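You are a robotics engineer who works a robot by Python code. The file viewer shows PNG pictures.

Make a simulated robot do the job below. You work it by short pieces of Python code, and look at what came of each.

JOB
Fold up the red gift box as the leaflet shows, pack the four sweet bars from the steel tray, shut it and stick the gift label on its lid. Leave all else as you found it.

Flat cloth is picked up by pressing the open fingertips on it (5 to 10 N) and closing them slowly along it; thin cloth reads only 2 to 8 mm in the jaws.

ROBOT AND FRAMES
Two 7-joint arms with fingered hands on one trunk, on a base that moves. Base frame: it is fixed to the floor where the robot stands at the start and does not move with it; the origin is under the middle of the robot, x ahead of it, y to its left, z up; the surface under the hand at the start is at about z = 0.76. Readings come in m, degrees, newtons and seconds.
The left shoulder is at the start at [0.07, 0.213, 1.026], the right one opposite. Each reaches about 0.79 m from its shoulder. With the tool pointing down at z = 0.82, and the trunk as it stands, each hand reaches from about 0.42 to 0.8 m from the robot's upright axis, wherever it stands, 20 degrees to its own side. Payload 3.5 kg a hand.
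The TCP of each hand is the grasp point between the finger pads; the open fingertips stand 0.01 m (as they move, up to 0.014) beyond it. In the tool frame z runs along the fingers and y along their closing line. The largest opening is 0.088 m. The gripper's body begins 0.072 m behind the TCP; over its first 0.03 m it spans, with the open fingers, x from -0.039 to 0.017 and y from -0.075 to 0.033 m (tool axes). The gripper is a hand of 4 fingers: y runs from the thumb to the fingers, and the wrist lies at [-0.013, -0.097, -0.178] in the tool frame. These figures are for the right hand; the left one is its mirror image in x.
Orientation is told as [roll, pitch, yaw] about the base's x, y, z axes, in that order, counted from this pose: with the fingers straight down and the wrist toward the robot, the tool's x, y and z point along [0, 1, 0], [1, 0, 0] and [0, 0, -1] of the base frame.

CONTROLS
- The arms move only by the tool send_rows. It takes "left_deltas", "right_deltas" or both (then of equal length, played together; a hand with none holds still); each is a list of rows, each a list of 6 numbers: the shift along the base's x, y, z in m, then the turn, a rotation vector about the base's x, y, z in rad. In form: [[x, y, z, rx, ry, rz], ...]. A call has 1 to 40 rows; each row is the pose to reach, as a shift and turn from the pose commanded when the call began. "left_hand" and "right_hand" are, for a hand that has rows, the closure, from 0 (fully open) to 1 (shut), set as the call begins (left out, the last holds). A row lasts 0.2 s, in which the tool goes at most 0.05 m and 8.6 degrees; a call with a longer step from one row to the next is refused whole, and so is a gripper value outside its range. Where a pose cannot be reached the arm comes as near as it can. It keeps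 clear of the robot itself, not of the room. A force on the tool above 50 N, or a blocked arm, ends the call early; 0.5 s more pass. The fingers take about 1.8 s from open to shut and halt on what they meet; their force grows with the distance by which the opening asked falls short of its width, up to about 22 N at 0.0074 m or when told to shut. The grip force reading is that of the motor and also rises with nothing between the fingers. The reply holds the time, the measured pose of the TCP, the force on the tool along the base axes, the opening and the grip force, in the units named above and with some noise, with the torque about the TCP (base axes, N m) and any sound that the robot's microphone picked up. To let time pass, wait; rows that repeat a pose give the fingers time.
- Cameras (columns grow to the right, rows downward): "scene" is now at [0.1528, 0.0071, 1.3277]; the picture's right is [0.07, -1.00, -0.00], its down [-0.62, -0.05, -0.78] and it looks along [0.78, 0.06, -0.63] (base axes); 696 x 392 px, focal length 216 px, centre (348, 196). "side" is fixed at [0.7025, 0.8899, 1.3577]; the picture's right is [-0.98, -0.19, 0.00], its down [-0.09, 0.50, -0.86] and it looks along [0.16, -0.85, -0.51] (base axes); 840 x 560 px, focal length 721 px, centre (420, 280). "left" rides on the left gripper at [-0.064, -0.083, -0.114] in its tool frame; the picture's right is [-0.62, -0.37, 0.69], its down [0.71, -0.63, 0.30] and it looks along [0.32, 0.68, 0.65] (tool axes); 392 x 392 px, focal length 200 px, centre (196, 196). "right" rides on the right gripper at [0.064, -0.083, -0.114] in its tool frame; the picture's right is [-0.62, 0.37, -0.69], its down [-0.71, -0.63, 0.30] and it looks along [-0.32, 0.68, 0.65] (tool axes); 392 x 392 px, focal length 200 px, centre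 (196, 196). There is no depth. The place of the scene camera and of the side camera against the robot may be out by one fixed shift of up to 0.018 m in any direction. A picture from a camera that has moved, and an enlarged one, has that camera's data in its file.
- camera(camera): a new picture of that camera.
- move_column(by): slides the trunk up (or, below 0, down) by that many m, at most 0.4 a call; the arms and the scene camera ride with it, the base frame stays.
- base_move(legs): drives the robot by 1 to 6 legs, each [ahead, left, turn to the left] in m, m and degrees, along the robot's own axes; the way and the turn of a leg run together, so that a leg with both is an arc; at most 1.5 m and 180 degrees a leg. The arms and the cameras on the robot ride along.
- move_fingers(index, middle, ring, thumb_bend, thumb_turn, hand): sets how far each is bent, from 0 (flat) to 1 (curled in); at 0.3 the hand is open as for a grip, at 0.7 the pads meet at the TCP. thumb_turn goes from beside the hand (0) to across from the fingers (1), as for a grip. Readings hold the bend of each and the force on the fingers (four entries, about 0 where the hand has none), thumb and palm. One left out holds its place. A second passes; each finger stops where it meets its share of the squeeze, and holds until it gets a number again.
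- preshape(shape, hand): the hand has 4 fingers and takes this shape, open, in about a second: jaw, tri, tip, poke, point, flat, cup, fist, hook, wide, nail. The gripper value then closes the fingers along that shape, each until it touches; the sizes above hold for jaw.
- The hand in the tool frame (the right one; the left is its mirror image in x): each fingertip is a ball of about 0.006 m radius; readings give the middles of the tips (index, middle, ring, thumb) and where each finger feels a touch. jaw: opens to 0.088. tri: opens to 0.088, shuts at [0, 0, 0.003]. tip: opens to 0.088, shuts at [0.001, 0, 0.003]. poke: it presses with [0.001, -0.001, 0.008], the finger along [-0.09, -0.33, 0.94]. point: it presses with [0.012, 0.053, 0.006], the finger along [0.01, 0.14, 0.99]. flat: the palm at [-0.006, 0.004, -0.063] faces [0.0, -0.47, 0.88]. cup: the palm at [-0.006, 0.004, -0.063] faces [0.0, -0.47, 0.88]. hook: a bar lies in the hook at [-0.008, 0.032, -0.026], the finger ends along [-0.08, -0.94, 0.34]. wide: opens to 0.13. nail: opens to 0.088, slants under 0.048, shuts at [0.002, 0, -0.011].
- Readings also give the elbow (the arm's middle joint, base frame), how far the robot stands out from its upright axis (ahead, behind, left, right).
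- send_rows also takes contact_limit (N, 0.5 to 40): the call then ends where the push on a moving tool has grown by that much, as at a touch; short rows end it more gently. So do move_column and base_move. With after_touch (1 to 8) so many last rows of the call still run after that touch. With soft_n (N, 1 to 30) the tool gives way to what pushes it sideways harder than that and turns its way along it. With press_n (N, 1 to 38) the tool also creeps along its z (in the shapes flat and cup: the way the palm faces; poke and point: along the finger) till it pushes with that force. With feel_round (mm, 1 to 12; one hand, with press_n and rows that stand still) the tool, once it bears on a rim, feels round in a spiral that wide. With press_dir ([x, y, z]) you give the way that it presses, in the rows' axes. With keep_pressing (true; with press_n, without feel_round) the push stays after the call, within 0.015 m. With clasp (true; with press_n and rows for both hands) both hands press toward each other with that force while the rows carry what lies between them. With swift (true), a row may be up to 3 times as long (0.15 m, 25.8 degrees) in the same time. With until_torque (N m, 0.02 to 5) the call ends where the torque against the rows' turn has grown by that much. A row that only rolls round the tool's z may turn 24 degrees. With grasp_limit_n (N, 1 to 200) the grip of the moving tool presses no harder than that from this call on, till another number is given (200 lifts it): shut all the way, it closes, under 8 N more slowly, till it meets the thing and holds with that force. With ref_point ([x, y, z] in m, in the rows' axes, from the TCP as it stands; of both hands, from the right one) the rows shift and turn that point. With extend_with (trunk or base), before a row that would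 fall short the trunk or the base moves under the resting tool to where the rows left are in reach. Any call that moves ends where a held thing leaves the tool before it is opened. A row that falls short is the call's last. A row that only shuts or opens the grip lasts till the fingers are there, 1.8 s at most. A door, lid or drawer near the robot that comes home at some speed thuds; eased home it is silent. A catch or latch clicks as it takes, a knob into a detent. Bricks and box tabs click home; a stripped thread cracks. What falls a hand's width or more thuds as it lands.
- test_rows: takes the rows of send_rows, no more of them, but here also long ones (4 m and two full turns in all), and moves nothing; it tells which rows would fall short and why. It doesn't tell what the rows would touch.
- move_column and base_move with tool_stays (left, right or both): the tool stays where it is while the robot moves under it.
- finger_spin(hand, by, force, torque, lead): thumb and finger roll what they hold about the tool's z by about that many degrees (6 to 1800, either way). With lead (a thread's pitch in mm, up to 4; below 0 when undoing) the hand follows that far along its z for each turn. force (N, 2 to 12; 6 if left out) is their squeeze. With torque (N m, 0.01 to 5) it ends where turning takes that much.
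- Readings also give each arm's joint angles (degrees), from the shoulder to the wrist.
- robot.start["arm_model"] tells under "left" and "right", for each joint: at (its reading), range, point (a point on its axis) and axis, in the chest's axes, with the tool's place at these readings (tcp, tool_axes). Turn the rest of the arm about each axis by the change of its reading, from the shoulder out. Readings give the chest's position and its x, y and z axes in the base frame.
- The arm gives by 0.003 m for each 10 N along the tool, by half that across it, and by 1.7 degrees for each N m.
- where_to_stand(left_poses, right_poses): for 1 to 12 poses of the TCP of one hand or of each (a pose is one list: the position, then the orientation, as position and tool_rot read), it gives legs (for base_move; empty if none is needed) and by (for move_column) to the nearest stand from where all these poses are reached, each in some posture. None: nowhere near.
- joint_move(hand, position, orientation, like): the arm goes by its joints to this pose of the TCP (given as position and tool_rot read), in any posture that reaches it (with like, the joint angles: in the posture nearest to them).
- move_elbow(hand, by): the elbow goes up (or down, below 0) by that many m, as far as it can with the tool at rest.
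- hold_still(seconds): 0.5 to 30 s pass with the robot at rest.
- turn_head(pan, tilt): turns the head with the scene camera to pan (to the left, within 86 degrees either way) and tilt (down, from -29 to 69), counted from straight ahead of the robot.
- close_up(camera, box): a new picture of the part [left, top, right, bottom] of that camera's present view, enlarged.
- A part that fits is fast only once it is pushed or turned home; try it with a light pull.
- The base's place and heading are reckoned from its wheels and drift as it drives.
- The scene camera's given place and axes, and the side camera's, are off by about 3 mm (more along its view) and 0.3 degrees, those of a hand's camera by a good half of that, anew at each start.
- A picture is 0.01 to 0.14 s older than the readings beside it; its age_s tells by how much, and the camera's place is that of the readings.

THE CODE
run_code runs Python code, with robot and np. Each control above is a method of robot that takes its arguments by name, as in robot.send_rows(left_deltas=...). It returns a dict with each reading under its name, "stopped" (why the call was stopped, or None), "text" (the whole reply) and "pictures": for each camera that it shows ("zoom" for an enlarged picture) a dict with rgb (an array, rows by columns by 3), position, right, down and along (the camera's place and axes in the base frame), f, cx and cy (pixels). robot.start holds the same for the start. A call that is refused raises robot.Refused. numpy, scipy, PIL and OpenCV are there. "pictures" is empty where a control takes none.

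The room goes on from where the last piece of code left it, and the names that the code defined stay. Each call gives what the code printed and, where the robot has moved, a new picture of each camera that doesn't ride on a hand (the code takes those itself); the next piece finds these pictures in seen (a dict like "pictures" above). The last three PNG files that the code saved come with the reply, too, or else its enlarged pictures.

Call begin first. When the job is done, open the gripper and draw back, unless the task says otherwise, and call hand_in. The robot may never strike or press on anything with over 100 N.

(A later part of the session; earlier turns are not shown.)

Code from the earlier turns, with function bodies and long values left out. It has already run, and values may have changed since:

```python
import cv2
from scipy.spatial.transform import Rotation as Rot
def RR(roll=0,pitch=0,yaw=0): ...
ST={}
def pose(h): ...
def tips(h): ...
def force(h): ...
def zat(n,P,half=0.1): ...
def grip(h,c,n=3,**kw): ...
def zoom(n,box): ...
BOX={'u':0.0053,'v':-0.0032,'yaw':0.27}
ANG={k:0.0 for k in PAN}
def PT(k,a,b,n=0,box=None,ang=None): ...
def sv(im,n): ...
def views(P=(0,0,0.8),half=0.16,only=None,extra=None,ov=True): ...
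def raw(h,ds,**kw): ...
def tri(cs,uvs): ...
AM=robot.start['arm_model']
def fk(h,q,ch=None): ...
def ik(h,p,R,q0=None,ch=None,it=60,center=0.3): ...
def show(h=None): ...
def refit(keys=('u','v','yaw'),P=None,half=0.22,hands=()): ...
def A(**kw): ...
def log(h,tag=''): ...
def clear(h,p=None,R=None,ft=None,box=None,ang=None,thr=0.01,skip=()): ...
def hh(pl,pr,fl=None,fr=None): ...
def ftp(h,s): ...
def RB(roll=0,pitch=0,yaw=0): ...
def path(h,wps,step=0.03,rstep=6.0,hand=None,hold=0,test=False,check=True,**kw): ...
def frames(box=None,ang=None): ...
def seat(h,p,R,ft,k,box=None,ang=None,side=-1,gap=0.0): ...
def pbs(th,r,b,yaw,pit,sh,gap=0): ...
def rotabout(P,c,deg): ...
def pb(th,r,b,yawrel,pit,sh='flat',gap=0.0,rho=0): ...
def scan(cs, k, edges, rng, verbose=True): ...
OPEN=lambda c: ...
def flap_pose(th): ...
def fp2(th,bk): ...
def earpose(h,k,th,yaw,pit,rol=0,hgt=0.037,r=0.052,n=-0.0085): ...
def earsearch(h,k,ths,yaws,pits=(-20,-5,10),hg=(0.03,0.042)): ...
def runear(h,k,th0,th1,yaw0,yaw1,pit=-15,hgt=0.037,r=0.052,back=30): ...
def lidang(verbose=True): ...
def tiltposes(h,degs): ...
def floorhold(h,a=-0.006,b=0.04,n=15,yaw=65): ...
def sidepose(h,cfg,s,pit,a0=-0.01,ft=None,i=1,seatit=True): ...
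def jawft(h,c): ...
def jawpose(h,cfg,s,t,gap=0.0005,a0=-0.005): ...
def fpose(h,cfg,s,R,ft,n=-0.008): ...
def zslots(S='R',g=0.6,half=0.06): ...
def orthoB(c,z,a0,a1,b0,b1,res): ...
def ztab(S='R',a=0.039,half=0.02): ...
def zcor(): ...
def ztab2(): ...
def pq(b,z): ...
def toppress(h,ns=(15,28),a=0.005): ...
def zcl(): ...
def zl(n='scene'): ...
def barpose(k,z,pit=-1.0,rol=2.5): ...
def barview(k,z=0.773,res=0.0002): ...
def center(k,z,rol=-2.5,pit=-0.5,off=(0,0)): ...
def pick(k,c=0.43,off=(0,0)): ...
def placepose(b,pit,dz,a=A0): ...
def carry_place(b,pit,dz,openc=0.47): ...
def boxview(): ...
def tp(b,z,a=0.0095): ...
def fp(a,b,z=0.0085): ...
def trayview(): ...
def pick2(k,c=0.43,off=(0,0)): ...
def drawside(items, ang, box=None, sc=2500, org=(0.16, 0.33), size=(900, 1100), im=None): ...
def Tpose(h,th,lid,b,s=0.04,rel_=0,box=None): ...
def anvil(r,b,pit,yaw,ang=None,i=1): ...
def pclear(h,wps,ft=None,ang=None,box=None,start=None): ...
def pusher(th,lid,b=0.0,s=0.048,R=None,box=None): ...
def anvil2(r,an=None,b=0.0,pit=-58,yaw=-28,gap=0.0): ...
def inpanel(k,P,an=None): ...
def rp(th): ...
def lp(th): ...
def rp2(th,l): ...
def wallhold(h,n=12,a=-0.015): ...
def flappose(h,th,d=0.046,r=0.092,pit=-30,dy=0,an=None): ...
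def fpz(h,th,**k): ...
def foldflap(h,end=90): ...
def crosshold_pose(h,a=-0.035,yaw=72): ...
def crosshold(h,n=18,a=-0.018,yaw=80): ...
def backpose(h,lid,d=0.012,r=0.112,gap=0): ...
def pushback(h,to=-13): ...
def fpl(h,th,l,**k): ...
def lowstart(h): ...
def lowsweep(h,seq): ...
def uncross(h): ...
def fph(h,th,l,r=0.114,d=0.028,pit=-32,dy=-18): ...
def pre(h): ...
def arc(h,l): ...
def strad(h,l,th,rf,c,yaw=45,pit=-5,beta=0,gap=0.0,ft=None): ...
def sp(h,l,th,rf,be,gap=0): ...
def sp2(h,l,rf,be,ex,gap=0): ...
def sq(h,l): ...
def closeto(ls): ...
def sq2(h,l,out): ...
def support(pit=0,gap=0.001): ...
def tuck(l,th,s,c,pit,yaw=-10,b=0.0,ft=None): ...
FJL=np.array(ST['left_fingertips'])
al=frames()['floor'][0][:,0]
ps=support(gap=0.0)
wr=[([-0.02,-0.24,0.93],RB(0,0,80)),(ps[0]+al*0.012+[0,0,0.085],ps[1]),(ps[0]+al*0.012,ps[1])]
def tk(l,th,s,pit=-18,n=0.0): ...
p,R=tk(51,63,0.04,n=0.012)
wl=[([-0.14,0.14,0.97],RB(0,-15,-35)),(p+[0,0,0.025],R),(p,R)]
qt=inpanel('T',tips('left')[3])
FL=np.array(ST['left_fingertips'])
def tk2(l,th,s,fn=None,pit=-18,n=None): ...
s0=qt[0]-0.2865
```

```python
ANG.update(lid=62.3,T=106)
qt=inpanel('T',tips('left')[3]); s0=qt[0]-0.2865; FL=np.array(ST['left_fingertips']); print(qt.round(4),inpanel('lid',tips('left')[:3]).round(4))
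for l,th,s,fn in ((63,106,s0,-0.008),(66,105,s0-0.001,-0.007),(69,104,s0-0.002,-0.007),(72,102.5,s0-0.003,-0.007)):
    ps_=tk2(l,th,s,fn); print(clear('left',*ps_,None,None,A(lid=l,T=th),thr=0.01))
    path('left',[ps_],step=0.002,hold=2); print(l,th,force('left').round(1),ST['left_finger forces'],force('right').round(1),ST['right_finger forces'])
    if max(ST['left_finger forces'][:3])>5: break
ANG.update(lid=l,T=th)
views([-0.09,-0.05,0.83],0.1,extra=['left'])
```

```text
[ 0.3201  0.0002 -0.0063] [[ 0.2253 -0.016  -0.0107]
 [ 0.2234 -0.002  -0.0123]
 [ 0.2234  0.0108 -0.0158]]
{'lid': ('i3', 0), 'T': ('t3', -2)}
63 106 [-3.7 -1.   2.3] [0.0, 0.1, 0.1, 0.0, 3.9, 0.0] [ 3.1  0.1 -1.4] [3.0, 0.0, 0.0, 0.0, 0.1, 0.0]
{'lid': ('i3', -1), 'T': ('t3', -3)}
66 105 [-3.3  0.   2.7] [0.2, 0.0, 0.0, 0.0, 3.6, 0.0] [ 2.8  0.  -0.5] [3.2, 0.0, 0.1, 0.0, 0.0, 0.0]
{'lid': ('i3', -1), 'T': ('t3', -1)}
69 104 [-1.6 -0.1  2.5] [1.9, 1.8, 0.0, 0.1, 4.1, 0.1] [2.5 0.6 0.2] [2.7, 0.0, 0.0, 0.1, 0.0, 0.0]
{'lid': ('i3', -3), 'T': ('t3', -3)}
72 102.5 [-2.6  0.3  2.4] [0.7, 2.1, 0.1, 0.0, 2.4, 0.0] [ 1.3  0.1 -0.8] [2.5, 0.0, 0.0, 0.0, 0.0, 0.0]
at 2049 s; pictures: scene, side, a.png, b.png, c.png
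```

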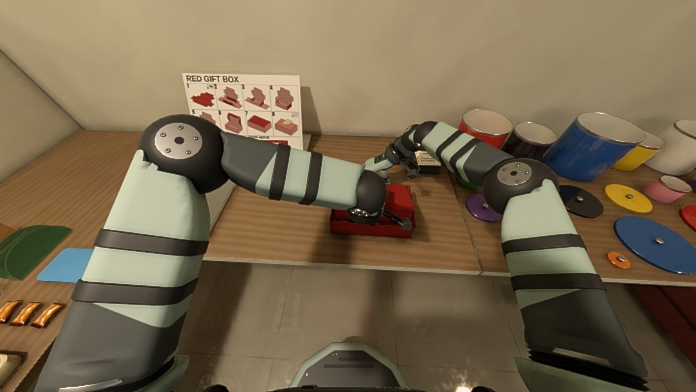

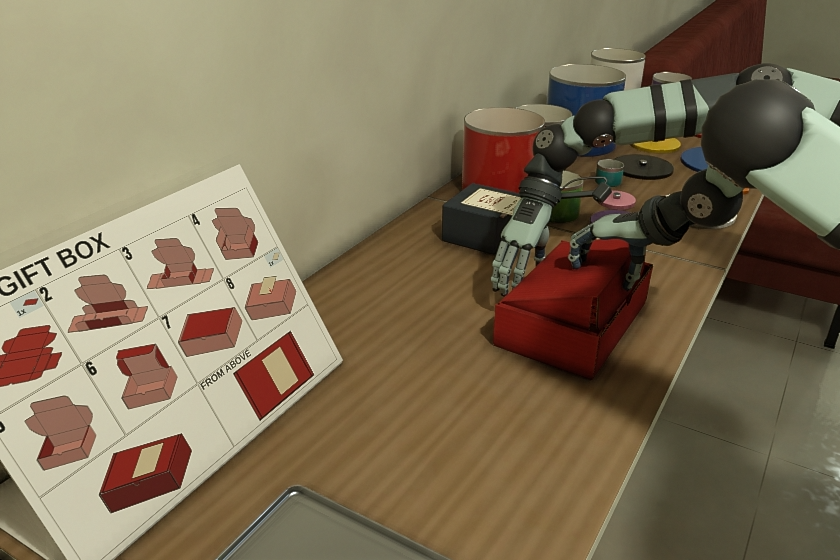

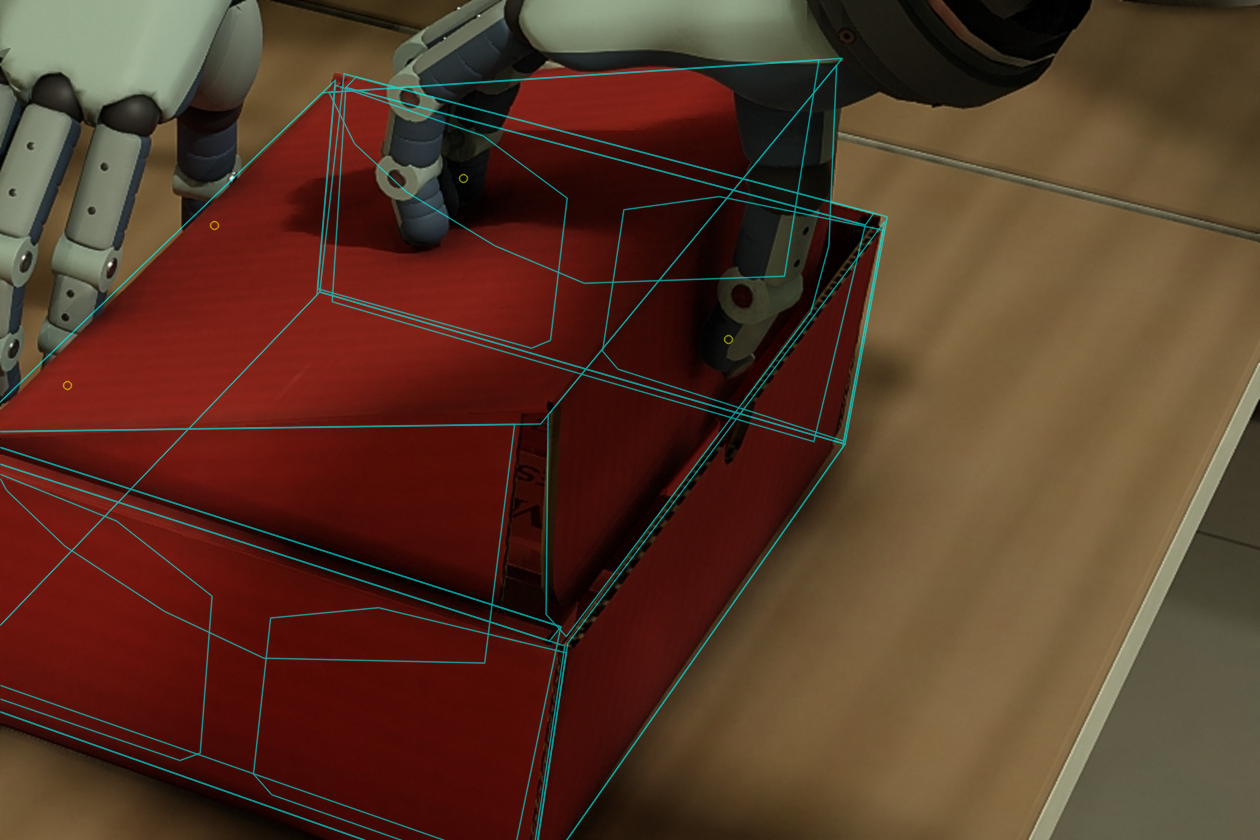

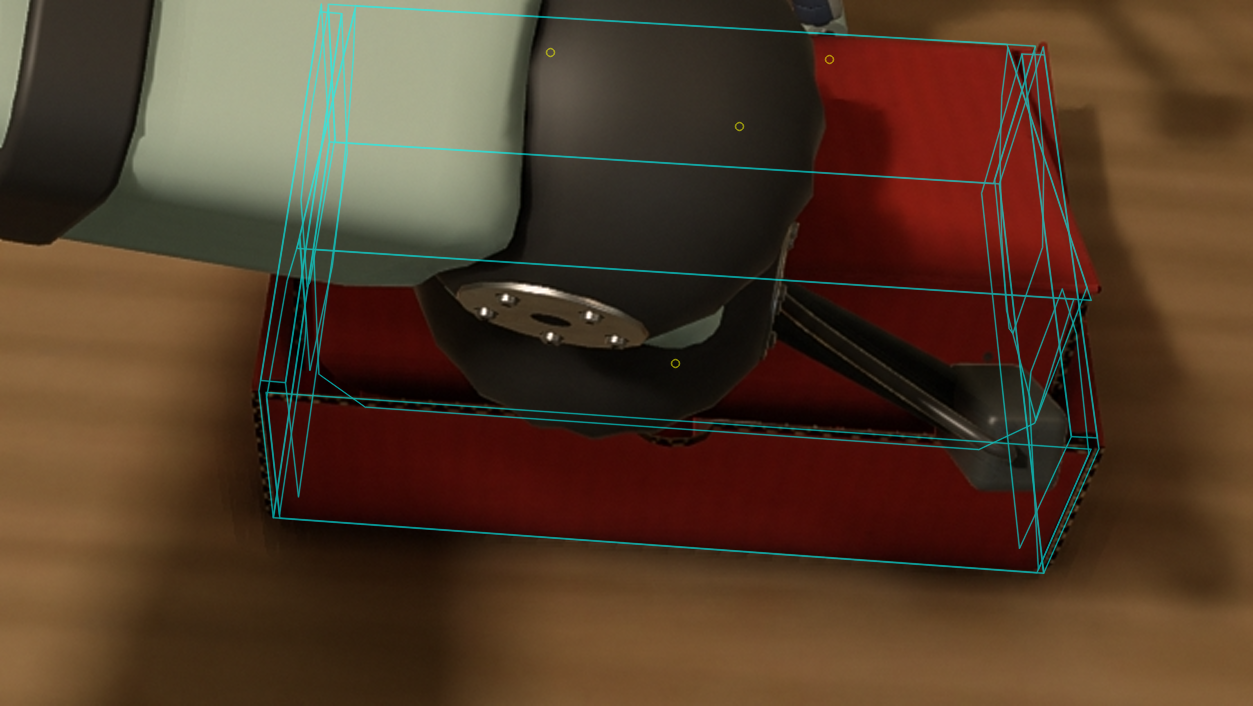

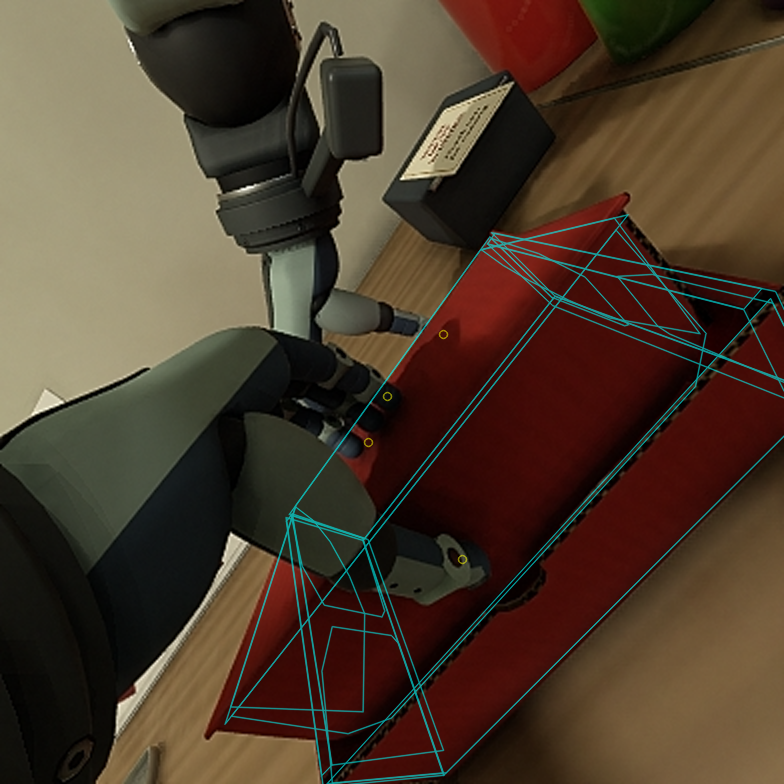

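```python
from scipy.optimize import brentq
ANG.update(lid=70,T=103)
qi=inpanel('lid',tips('left')[1]); zt=inpanel('floor',tips('left')[3])[2]; print(qi.round(4),zt)
def down(l,r,zt=0.088):
    P=PT('lid',0.1425+r,qi[1],qi[2],None,A(lid=l))
    pit=brentq(lambda pt: inpanel('floor',P+RB(0,pt,-9)@(FL[3]-FL[1]))[2]-zt,-35,35); R=RB(0,pit,-9)
    return P-R@FL[1],R
r0=qi[0]-0.1425
for l,dr in ((73,0.002),(77,0.004),(81,0.006),(85,0.008),(88,0.009),(90,0.01),(91.5,0.01)):
    path('left',[down(l,r0+dr,max(zt,0.086))],step=0.002,hold=2); print(l,force('left').round(1),ST['left_finger forces'],force('right').round(1),ST['right_finger forces'][0])
    if sum(ST['left_finger forces'][:3])>9: break
ANG.update(lid=l,T=92)
views([-0.07,-0.05,0.82],0.1,extra=['left'])
```

```text
[ 0.2222 -0.0018 -0.0072] 0.08860791142958446
73 [1.3 0.8 4.6] [4.0, 3.9, 0.0, 0.1, 4.6, 0.0] [1.8 0.  0.9] 1.8
77 [1.4 0.5 3.5] [1.1, 3.4, 0.0, 0.0, 1.5, 0.0] [ 0.1  0.  -0.1] 0.6
stopped: stopped in row 3 (left hand): the held thing left the tool; the commanded pose is now the 
81 [-0.3 -0.1 -0.1] [0.0, 0.0, 0.1, 0.0, 0.1, 0.0] [0.  0.5 0.1] 0.1
85 [ 1.4 -1.4  1.1] [0.0, 2.3, 0.0, 0.1, 0.1, 0.1] [-0.3 -0.2  0. ] 0.0
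88 [0.6 0.7 2.2] [0.0, 1.8, 0.0, 0.0, 0.0, 0.0] [0.2 0.6 0.2] 0.0
90 [0.5 0.5 2.2] [0.1, 2.0, 0.0, 0.0, 0.1, 0.0] [0.3 0.1 0.2] 0.0
91.5 [-0.1  0.3  2.7] [0.0, 2.2, 0.1, 0.0, 0.1, 0.0] [-0.5  0.3 -0.9] 0.1
at 2057 s; pictures: scene, side, a.png, b.png, c.png
```

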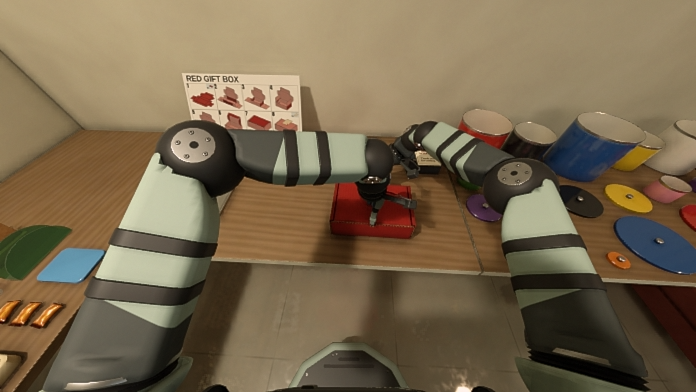

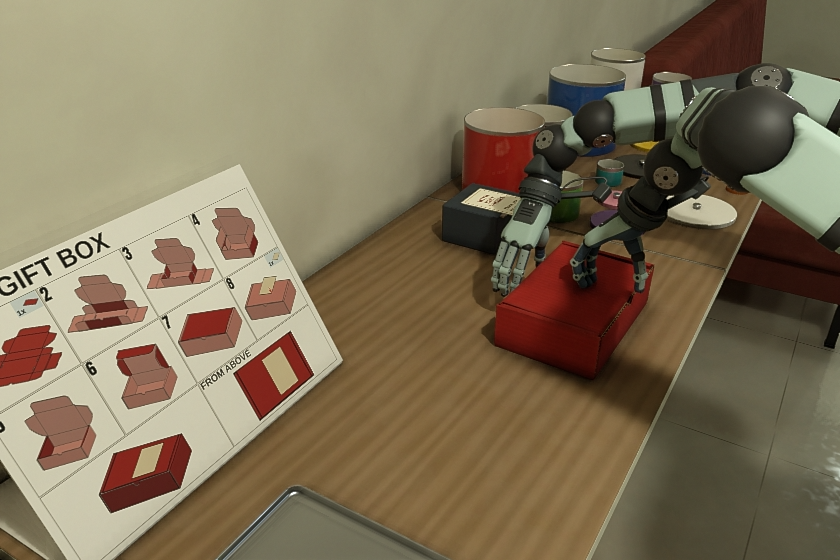

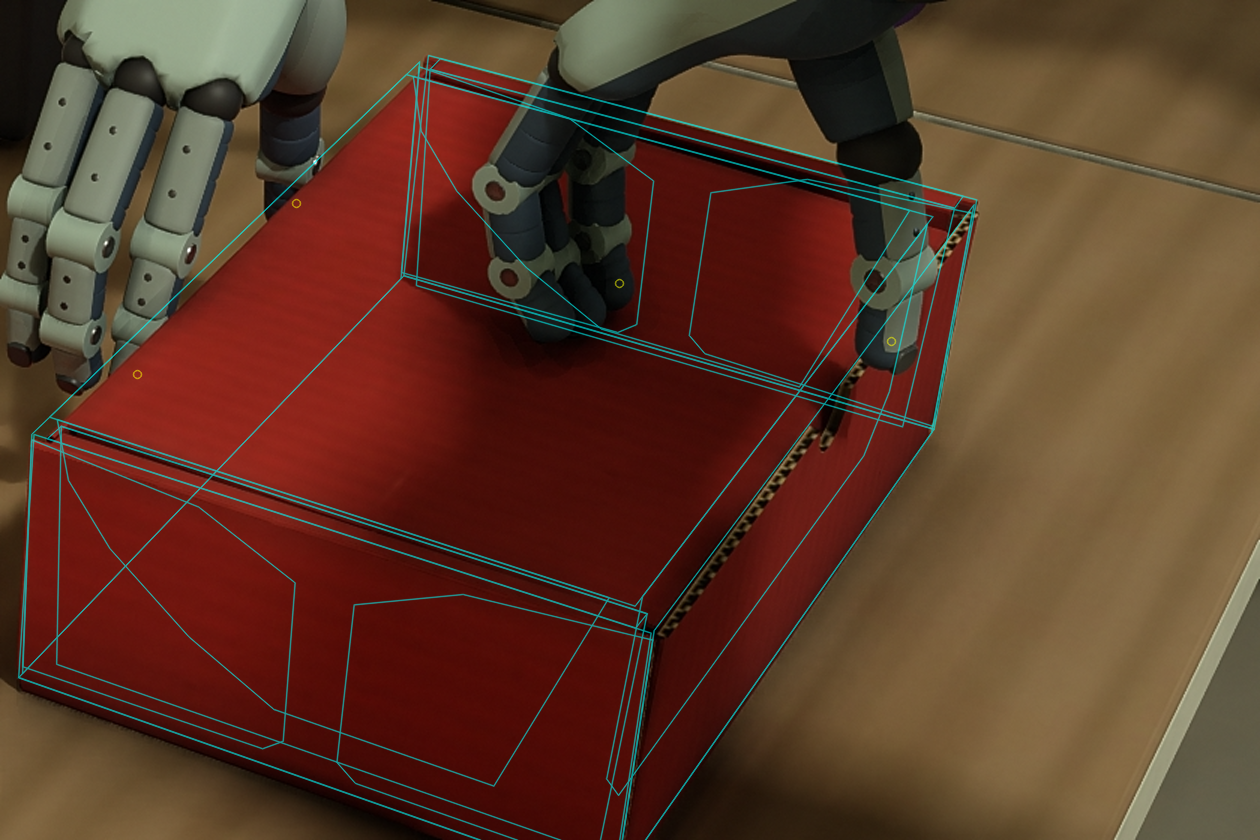

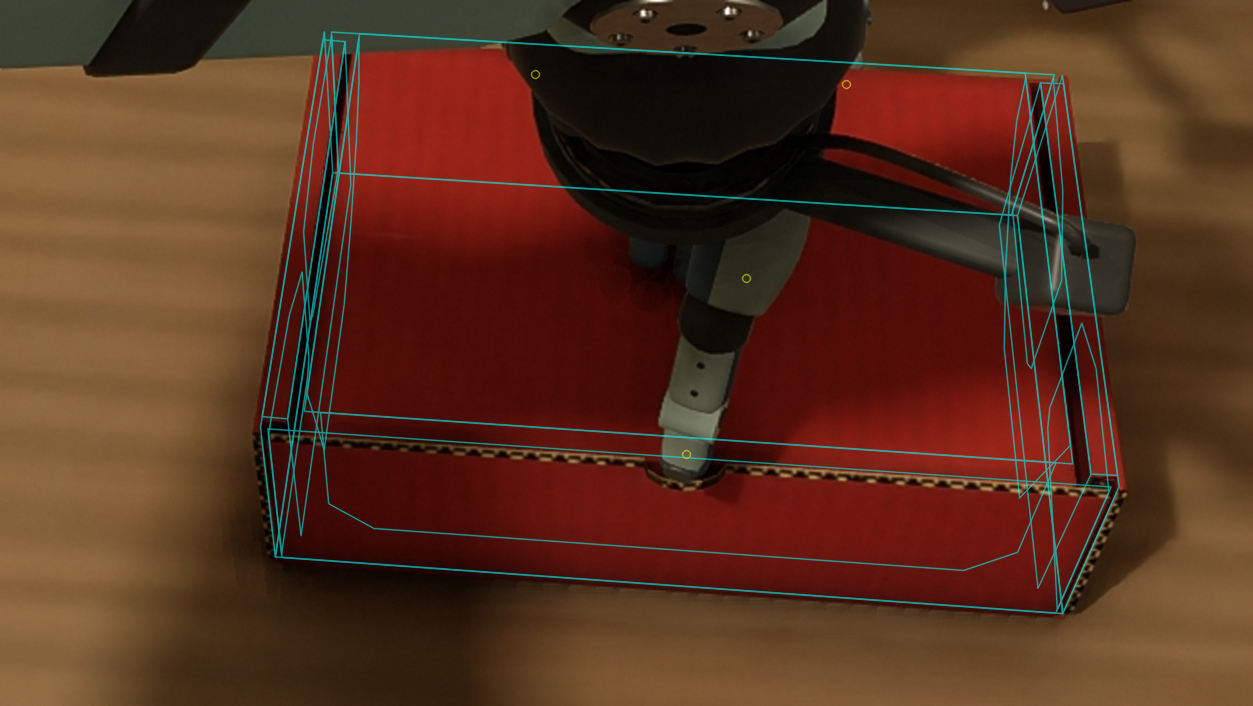

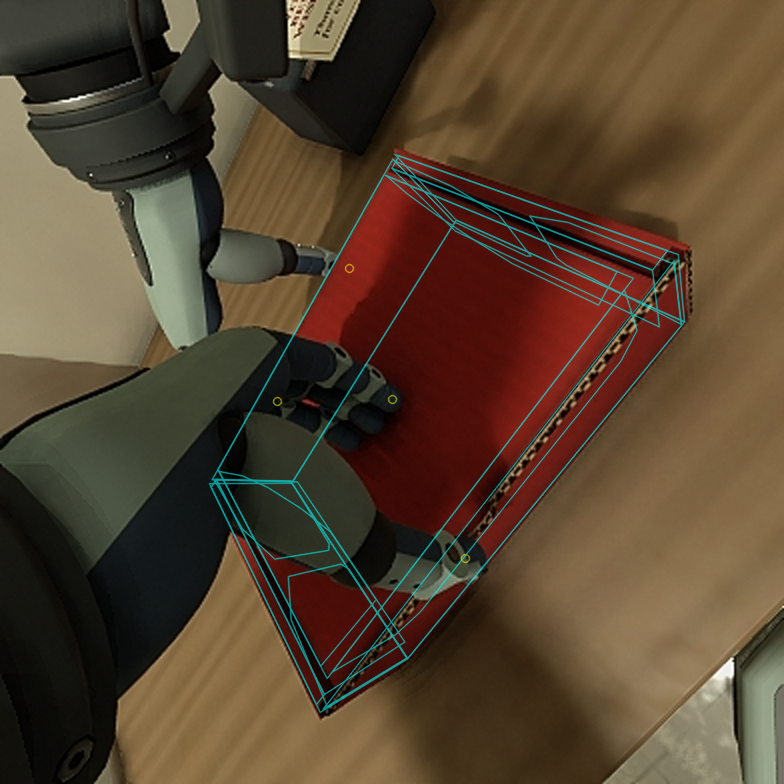

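```python
for i in range(5):
    raw('left',[[0,0,-0.001]]*2); z=inpanel('floor',tips('left')[1]); print(z.round(4),force('left').round(1),ST['left_finger forces'])
    if sum(ST['left_finger forces'][:3])>5: break
for i in range(7):
    raw('left',[[0,0,0.0015]]*2); z=inpanel('floor',tips('left')[1]); print('up',z.round(4),ST['left_finger forces'][:3])
raw('left',[[0,0,0.004*i] for i in range(1,12)])
p,R=pose('right'); path('right',[(p+al*0.012,R),(p+al*0.012+[0,0,0.09],R),([-0.02,-0.24,0.93],RB(0,0,80)),([-0.10,-0.33,0.92],RR(0,-10,65))],step=0.02)
path('left',[([-0.12,0.12,0.92],RR(0,0,-40)),([-0.14,0.30,0.89],RR(0,-15,-60))],step=0.025)
ANG.update(lid=91,T=91)
refit(('u','v','yaw','lid'),[-0.05,-0.06,0.82],0.2)
views([-0.05,-0.06,0.81],0.11,ov=False)
```

```text
[-0.0135 -0.0024  0.0725] [ 1.8 -0.6  2.6] [0.0, 3.1, 0.0, 0.0, 0.0, 0.0]
[-0.0141 -0.0009  0.0726] [ 0.1 -0.6  3. ] [2.8, 0.0, 0.0, 0.1, 0.0, 0.0]
[-0.0143 -0.0011  0.0723] [1.1 0.1 6.2] [3.8, 2.1, 0.0, 0.0, 0.0, 0.0]
up [-0.0142 -0.0009  0.0722] [3.0, 1.2, 0.1]
up [-0.0134 -0.0018  0.0725] [0.0, 0.0, 0.0]
up [-0.0134 -0.0014  0.0747] [0.0, 0.1, 0.0]
up [-0.0141 -0.002   0.0765] [0.1, 0.0, 0.1]
up [-0.0139 -0.0029  0.0787] [0.0, 0.0, 0.1]
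up [-0.0143 -0.0022  0.0793] [0.0, 0.0, 0.1]
up [-0.0151 -0.0031  0.0812] [0.1, 0.0, 0.0]
fit {'u': -0.0388, 'v': -0.0661, 'yaw': -3.7, 'lid': 93.0} 6774
at 2075 s; pictures: scene, side, a.png, b.png
```

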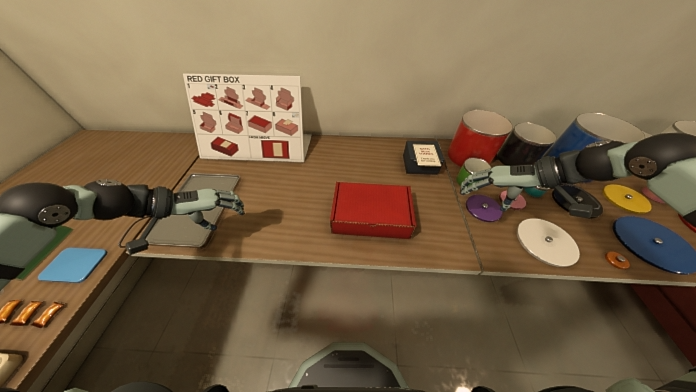

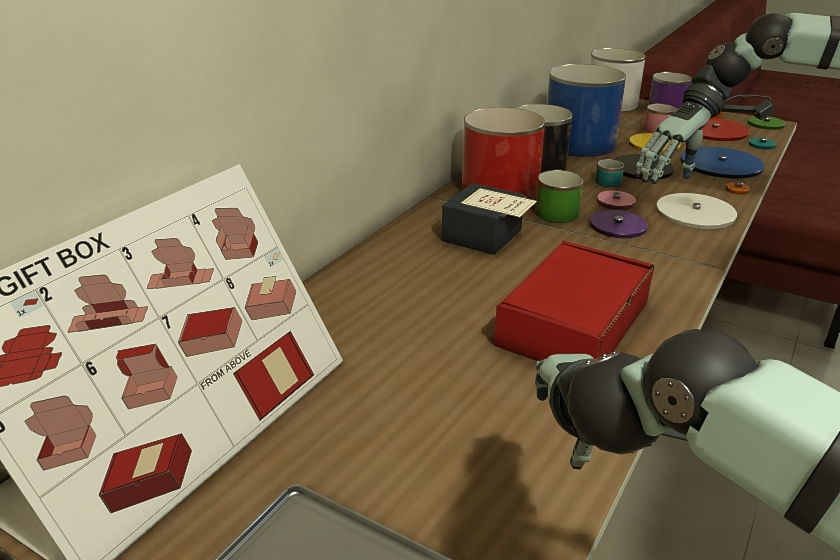

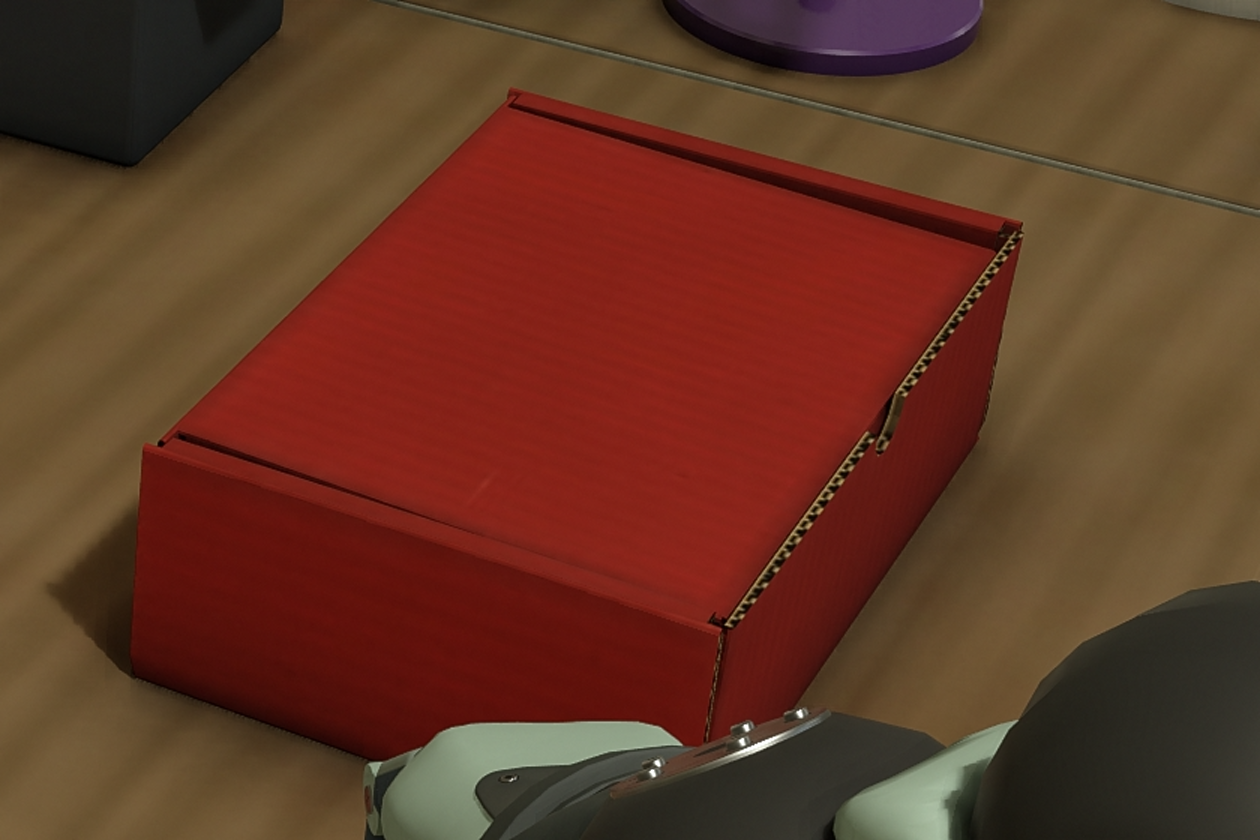

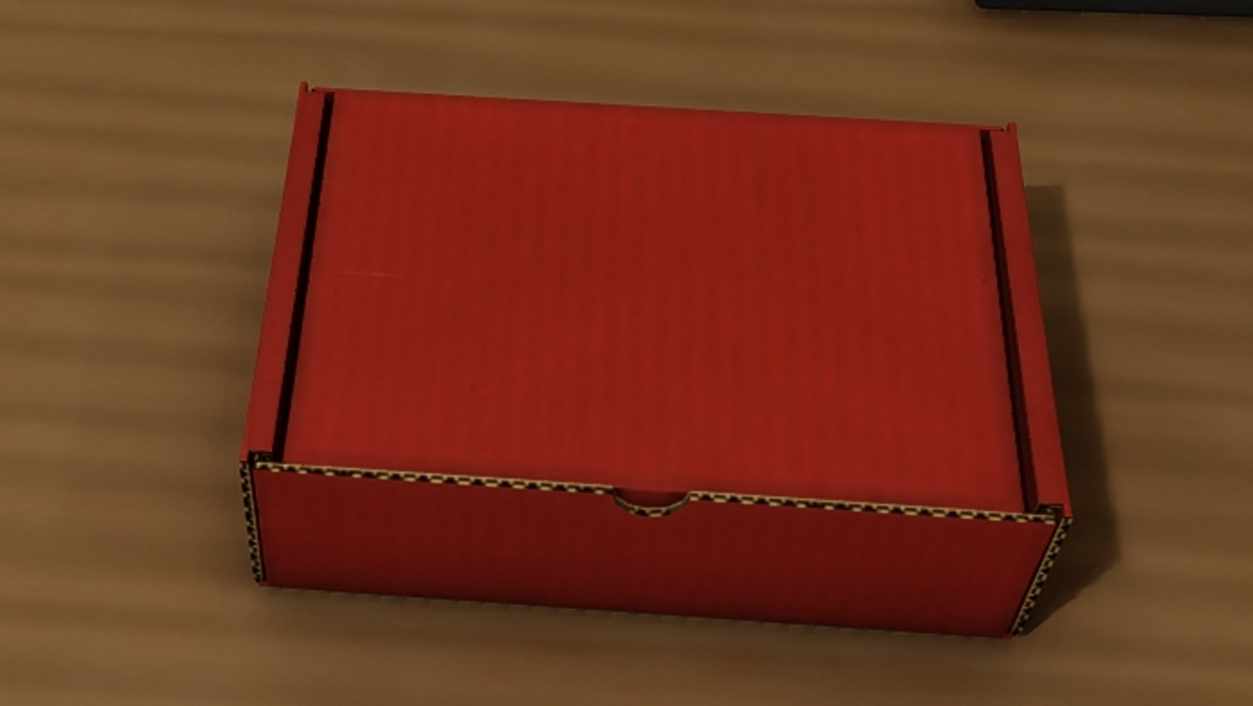

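```python
c1=zoom('side',[222,325,332,425]); c2=zoom('scene',[246,132,306,166])
sv(c1['rgb'],'a.png'); sv(cv2.resize(c2['rgb'],None,fx=1.6,fy=1.6,interpolation=cv2.INTER_CUBIC),'b.png')
print(c1['rgb'].shape,c2['rgb'].shape)
d1=zat('side',[0.18,-0.27,0.82],0.075); d2=zat('scene',[0.18,-0.27,0.82],0.085)
sv(np.hstack([d1['rgb'],cv2.resize(d2['rgb'],(int(d2['rgb'].shape[1]*560/d2['rgb'].shape[0]),560))]),'c.png'); print(d1['rgb'].shape,d2['rgb'].shape)
```

```text
(560, 840, 3) (392, 696, 3)
(560, 840, 3) (392, 696, 3)
at 2075 s; pictures: a.png, b.png, c.png
```

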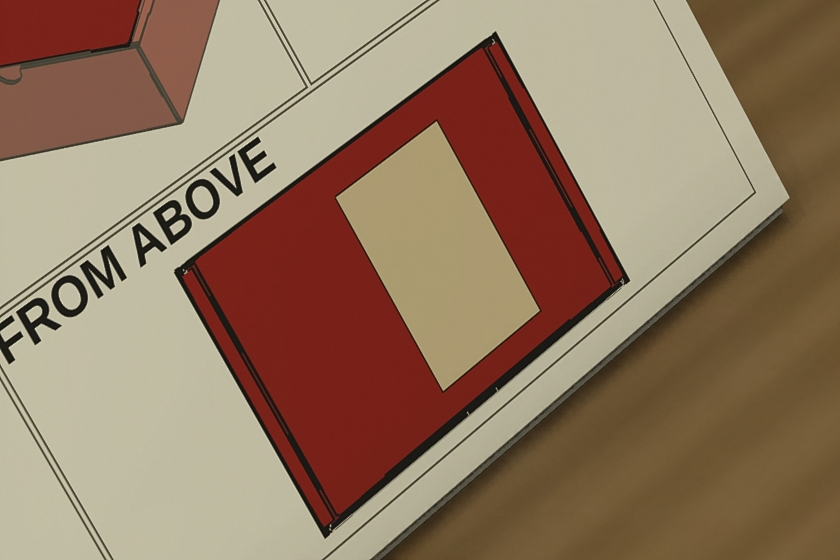

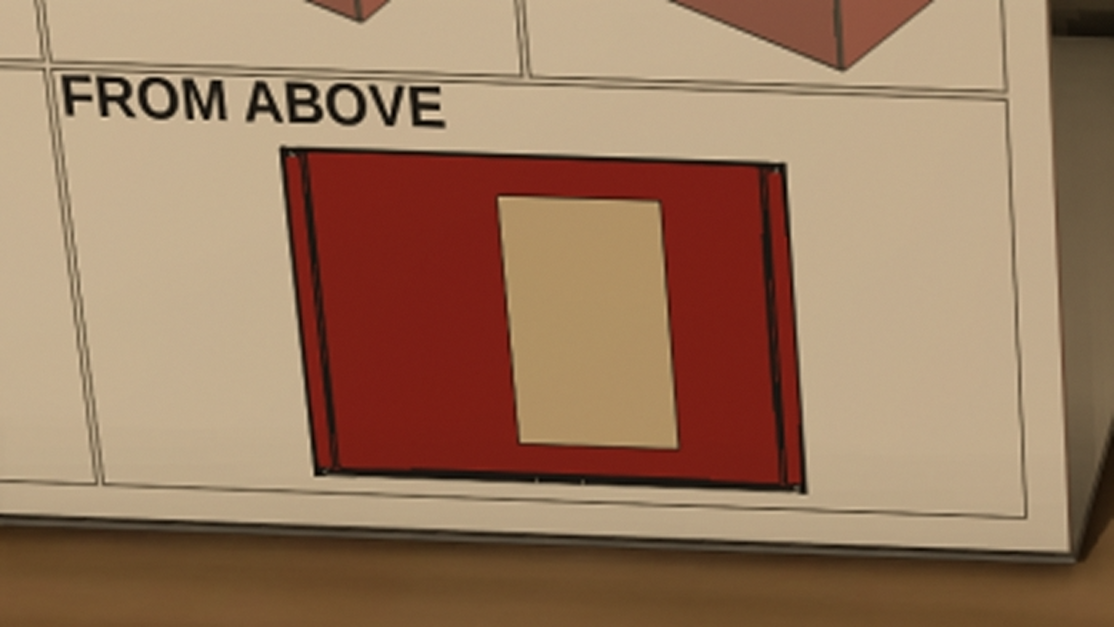

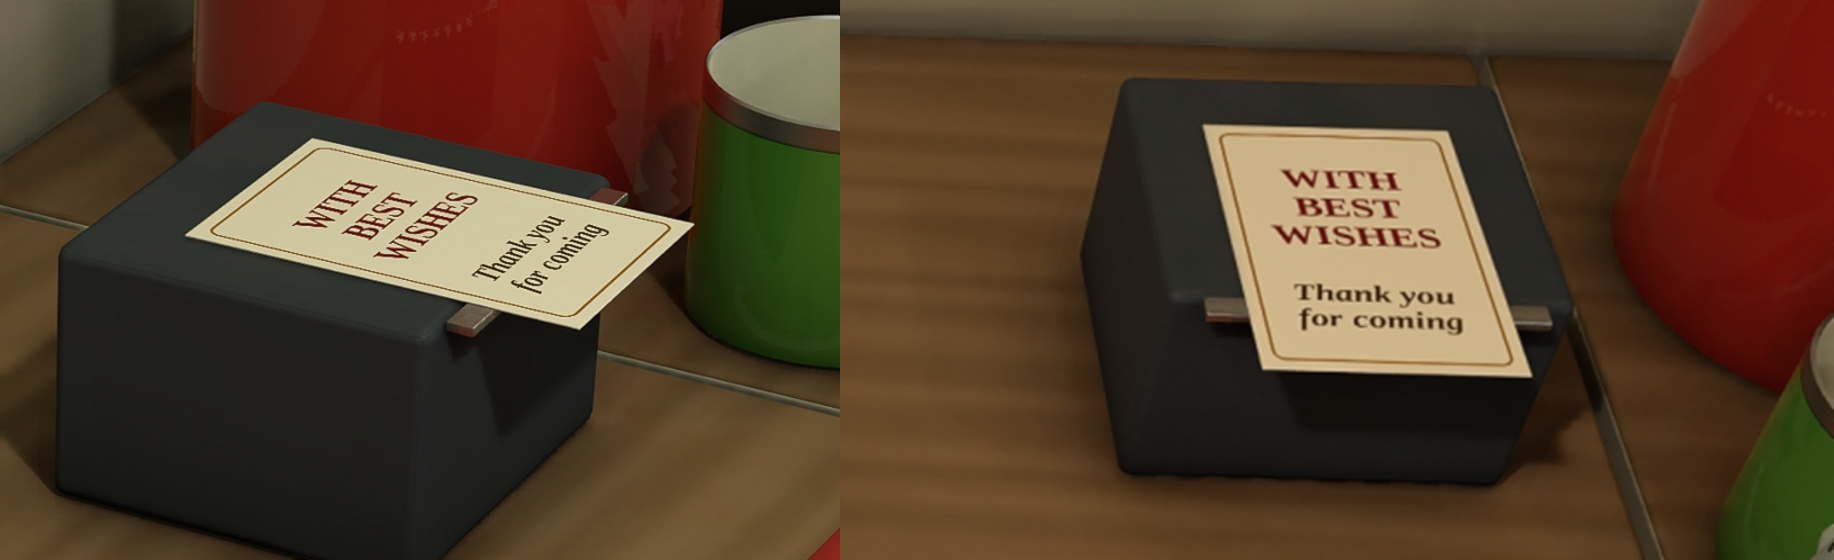

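```python
# leaflet: box outline corners TL,TR,BR,BL ; label corners
for box,lab in (([(175,269),(496,32),(630,280),(325,538)],[(335,197),(437,120),(540,311),(443,392)]),([(280,146),(787,163),(807,493),(314,475)],[(497,196),(660,201),(679,449),(519,443)])):
    Hm=cv2.getPerspectiveTransform(np.float32(box),np.float32([(0.0765,0.1175),(0.0765,-0.1175),(-0.0765,-0.1175),(-0.0765,0.1175)]))
    q=cv2.perspectiveTransform(np.float32([lab]),Hm)[0]; print(q.round(4).tolist(),q.mean(0).round(4))
sc=392/560
s_pts=[(185,236),(312,138),(695,224),(580,329)]  # back-left, back-right, front-right, front-left
c_pts=[(1202,125),(1448,131),(1532,377),(1262,369)]
LAB=np.array([tri([d1,d2],[a,((b[0]-840)*sc,b[1]*sc)]) if False else None for a,b in zip(s_pts,c_pts)],dtype=object)
def ray(c,px):
    d=c['along']+(px[0]-c['cx'])/c['f']*c['right']+(px[1]-c['cy'])/c['f']*c['down']; return np.array(c['position']),d/np.linalg.norm(d)
def tri2(rs):
    M=sum(np.eye(3)-np.outer(d,d) for o,d in rs); v=sum((np.eye(3)-np.outer(d,d))@o for o,d in rs); P=np.linalg.solve(M,v)
    return P,max(np.linalg.norm(np.cross(P-o,d)) for o,d in rs)
LAB=[]
for a,b in zip(s_pts,c_pts):
    P,e=tri2([ray(d1,a),ray(d2,((b[0]-840)*sc,b[1]*sc))]); LAB.append(P); print(P.round(4),round(e,4))
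LAB=np.array(LAB); print(np.linalg.norm(LAB-np.roll(LAB,1,0),axis=1).round(4))
for a,b in (((472,328),(1205,314)),((628,196),(1551,321)),((420,338),(1175,299))):
    P,e=tri2([ray(d1,a),ray(d2,((b[0]-840)*sc,b[1]*sc))]); print('bar/disp',P.round(4),round(e,4))
```

```text
[[0.05730000138282776, 0.018799999728798866], [0.057500001043081284, -0.05770000070333481], [-0.05770000070333481, -0.05719999969005585], [-0.05779999867081642, 0.018400000408291817]] [-0.0001 -0.0194]
[[0.057100001722574234, 0.018400000408291817], [0.05730000138282776, -0.05739999935030937], [-0.05770000070333481, -0.057999998331069946], [-0.0575999990105629, 0.017899999395012856]] [-0.0002 -0.0198]
[ 0.2351 -0.2372  0.835 ] 0.0002
[ 0.2328 -0.314   0.835 ] 0.0001
[ 0.1185 -0.3096  0.8348] 0.0001
[ 0.121  -0.2331  0.8349] 0.0001
[0.1141 0.0768 0.1144 0.0766]
bar/disp [ 0.146  -0.2216  0.8342] 0.0
bar/disp [ 0.1425 -0.3217  0.834 ] 0.0008
bar/disp [ 0.1575 -0.2158  0.8307] 0.0005
at 2075 s; pictures: none, as the robot has not moved
```

```python
def ray(c,u,v=None):
    if v is None: u,v=u
    d=c['along']+(u-c['cx'])/c['f']*c['right']+(v-c['cy'])/c['f']*c['down']; return np.array(c['position']),d/np.linalg.norm(d)
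ANG.update(lid=92.5,T=90)
fe=(LAB[2]+LAB[3])/2; dl=(LAB[0]+LAB[1])/2-fe; dl/=np.linalg.norm(dl); print(fe.round(4),np.degrees(np.arctan2(dl[1],dl[0])))
P0=fe+dl*0.012
def pinchpose(pit=-65,yaw=8,back=0.0,up=0.0):
    R=RR(0,pit,yaw); return P0-R@np.array([0,0,0.003])-dl*back+[0,0,up],R
for pit in (-58,-62,-66):
    ps_=pinchpose(pit); q,e,er,m=ik('right',*ps_); print(pit,round(e,4),round(m),q.round(0),clear('right',*ps_,jawft('right',0.72),thr=0.04))
    P,Q,pts,axs=fk('right',q,None); print(pts.round(3).tolist())
for pit,z in ((-65,0.873),(-70,0.865),(-75,0.858)):
    R=RB(0,pit,10); p=PT('floor',-0.043,-0.0195,0); p[2]=z
    q,e,er,m=ik('right',p,R,q); print(pit,round(e,4),round(m),q.round(0),clear('right',p,R,jawft('right',0.92),thr=0.03))
    print(fk('right',q,None)[2].round(3).tolist())
```

```text
[ 0.1198 -0.2714  0.8348] -2.1219968377624085
-58 0.0 37 [ 84.  45.  50.  76. -47.  27. -86.] {'eBR': ('cam', 27), 'eFR': ('cam', 32), 'SR': ('cam', 24), 'PR': ('cam', 26), 'IR': ('cam', 33), 'lid': ('cam', 36), 'fR': ('cam', 35)}
[[-0.505, -0.146, 1.038], [-0.505, -0.213, 1.039], [-0.443, -0.276, 1.032], [-0.285, -0.407, 0.996], [-0.129, -0.354, 0.845], [-0.069, -0.313, 0.848], [-0.015, -0.305, 0.853]]
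-62 0.0 32 [ 78.  44.  54.  72. -52.  25. -89.] {'eBR': ('cam', 27), 'eFR': ('cam', 31), 'SR': ('cam', 24), 'PR': ('cam', 29), 'IR': ('cam', 33), 'lid': ('cam', 38), 'fR': ('cam', 35), 'table': ('wrist', 35)}
[[-0.505, -0.146, 1.038], [-0.505, -0.213, 1.039], [-0.443, -0.275, 1.026], [-0.285, -0.402, 0.976], [-0.13, -0.352, 0.824], [-0.07, -0.313, 0.834], [-0.016, -0.305, 0.843]]
-66 0.0 28 [ 72.  43.  61.  68. -56.  21. -93.] {'eBR': ('cam', 26), 'eFR': ('cam', 32), 'SR': ('cam', 23), 'PR': ('cam', 34), 'IR': ('cam', 32), 'fR': ('cam', 34), 'table': ('wrist', 20)}
[[-0.505, -0.146, 1.038], [-0.505, -0.213, 1.039], [-0.443, -0.274, 1.019], [-0.288, -0.396, 0.954], [-0.13, -0.348, 0.804], [-0.069, -0.313, 0.82], [-0.016, -0.305, 0.832]]
-65 0.0053 0 [  29.   32.  100.  128.  -77.   23. -172.] {'F': ('t2', 21), 'lid': ('t2', 22), 'T': ('t2', 23)}
[[-0.505, -0.146, 1.038], [-0.505, -0.213, 1.039], [-0.469, -0.26, 0.973], [-0.373, -0.345, 0.808], [-0.341, -0.124, 0.819], [-0.282, -0.118, 0.861], [-0.229, -0.112, 0.872]]
-70 0.003 0 [  26.   32.  101.  123.  -75.   14. -172.] {'F': ('t2', 11), 'lid': ('t2', 12), 'T': ('t2', 14)}
[[-0.505, -0.146, 1.038], [-0.505, -0.213, 1.039], [-0.472, -0.26, 0.971], [-0.385, -0.344, 0.802], [-0.342, -0.125, 0.797], [-0.281, -0.117, 0.835], [-0.228, -0.112, 0.851]]
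-75 0.0009 0 [  22.   31.  103.  118.  -73.    6. -172.] {'F': ('t2', 2), 'lid': ('t2', 3), 'T': ('t2', 5), 'table': ('wrist', 28)}
[[-0.505, -0.146, 1.038], [-0.505, -0.213, 1.039], [-0.476, -0.259, 0.968], [-0.397, -0.34, 0.793], [-0.341, -0.125, 0.777], [-0.277, -0.117, 0.81], [-0.227, -0.111, 0.831]]
at 2075 s; pictures: none, as the robot has not moved
```

```python
print(np.array(AM['right']['range']).round(0).tolist())
q00=ik('right',*pinchpose(-61))[0]
for du,dv,dy in ((0,0,0),(0,0,20),(0.05,0,0),(0.08,0,0),(0.10,0.0,0),(0.08,0.02,0),(0.05,0,15)):
    bx=dict(BOX); bx['u']+=du; bx['v']+=dv; bx['yaw']+=dy; out=[]
    for pit,z in ((-62,0.88),(-70,0.866)):
        R=RR(0,pit,bx['yaw']+10); p=PT('floor',-0.043,-0.0195,0,bx); p[2]=z
        q,e,er,m=ik('right',p,R,q00); out.append((round(e,4),round(m),fk('right',q,None)[2][3:6,2].round(3).tolist(),fk('right',q,None)[2][4,0].round(3)))
    print(du,dv,dy,out,q.round(0))
```

```text
[[-66.0, 170.0], [-23.0, 147.0], [-147.0, 147.0], [2.0, 144.0], [-84.0, 84.0], [-115.0, 115.0], [-172.0, 172.0]]
0 0 0 [(np.float64(0.0072), 0, [0.811, 0.834, 0.878], np.float64(-0.34)), (np.float64(0.003), 0, [0.802, 0.798, 0.836], np.float64(-0.342))] [  26.   32.  101.  123.  -75.   15. -172.]
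0 0 20 [(np.float64(0.0), 16, [0.935, 0.846, 0.878], np.float64(-0.298)), (np.float64(0.0), 22, [0.894, 0.805, 0.836], np.float64(-0.303))] [  45.   52.   84.  122.  -62.   11. -143.]
0.05 0 0 [(np.float64(0.0), 1, [0.838, 0.829, 0.878], np.float64(-0.284)), (np.float64(0.0), 5, [0.82, 0.793, 0.836], np.float64(-0.288))] [  34.   31.  100.  113.  -72.   20. -167.]
0.08 0 0 [(np.float64(0.0), 11, [0.867, 0.827, 0.878], np.float64(-0.25)), (np.float64(0.0), 12, [0.838, 0.791, 0.836], np.float64(-0.255))] [  41.   31.   96.  106.  -72.   23. -160.]
0.1 0.0 0 [(np.float64(0.0), 13, [0.889, 0.828, 0.878], np.float64(-0.227)), (np.float64(0.0), 13, [0.851, 0.79, 0.836], np.float64(-0.233))] [  46.   30.   93.  102.  -71.   25. -154.]
0.08 0.02 0 [(np.float64(0.0), 8, [0.859, 0.827, 0.878], np.float64(-0.25)), (np.float64(0.0), 10, [0.832, 0.79, 0.836], np.float64(-0.255))] [  41.   27.   96.  105.  -72.   23. -162.]
0.05 0 15 [(np.float64(0.0), 24, [0.937, 0.843, 0.878], np.float64(-0.256)), (np.float64(0.0), 21, [0.89, 0.8, 0.836], np.float64(-0.262))] [  50.   46.   84.  113.  -63.   16. -140.]
at 2075 s; pictures: none, as the robot has not moved
```

```python
grip('right',0.0,4)
h='right'; al=frames()['floor'][0][:,0]; bl=frames()['floor'][0][:,1]
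def pushpose(dy,adv,gap=0.0):
    bx=dict(BOX); piv=PT('floor',0,0.075,0); Rz=Rot.from_euler('z',dy,degrees=True).as_matrix()
    c=piv+Rz@(PT('floor',0,0,0)-piv); bx['u'],bx['v']=c[0]+adv,c[1]; bx['yaw']+=dy
    R=RR(0,0,bx['yaw']+80); ft=ftp(h,'jaw'); p=PT('floor',-0.085,-0.092,0.04,bx)-R@ft[2]
    return seat(h,p,R,ft,'F',bx,None,side=-1,gap=gap)+(bx,)
p,R,bx=pushpose(0,0,0.01); print(ik(h,p,R)[1:],clear(h,p,R,thr=0.02))
w=[(p+[-0.01,-0.05,0.09],R),(p+[0,0,0.05],R),(p,R)]; print(pclear(h,w))
path(h,w,step=0.02)
path(h,[pushpose(d,0)[:2] for d in np.arange(0,22,3)],step=0.004,hold=1); log(h,'pushed')
p,R,bx=pushpose(21,0,0.012); path(h,[(p,R),(p+[0,0,0.08],R),([-0.10,-0.33,0.92],RR(0,-10,65))],step=0.02)
BOX.update(bx); refit(('u','v','yaw'),[-0.02,-0.06,0.82],0.2)
views([0.03,-0.12,0.81],0.2)
```

```text
(np.float64(1.6883057536160649e-16), np.float64(3.613517697522627e-14), np.float64(22.873730644758936)) {'F': ('r2', 10), 'lid': ('r2', 19), 'T': ('r2', 18)}
{'F': ('r2', 10)}
pushed F [-0.7  0.2  0.1] ff [0.0, 0.1, 0.1, 0.0, 0.1, 0.1] hold [-0.3  0.1 -0.1]
fit {'u': 0.0005, 'v': -0.0665, 'yaw': 12.1} 5915
at 2089 s; pictures: scene, side, a.png, b.png
```

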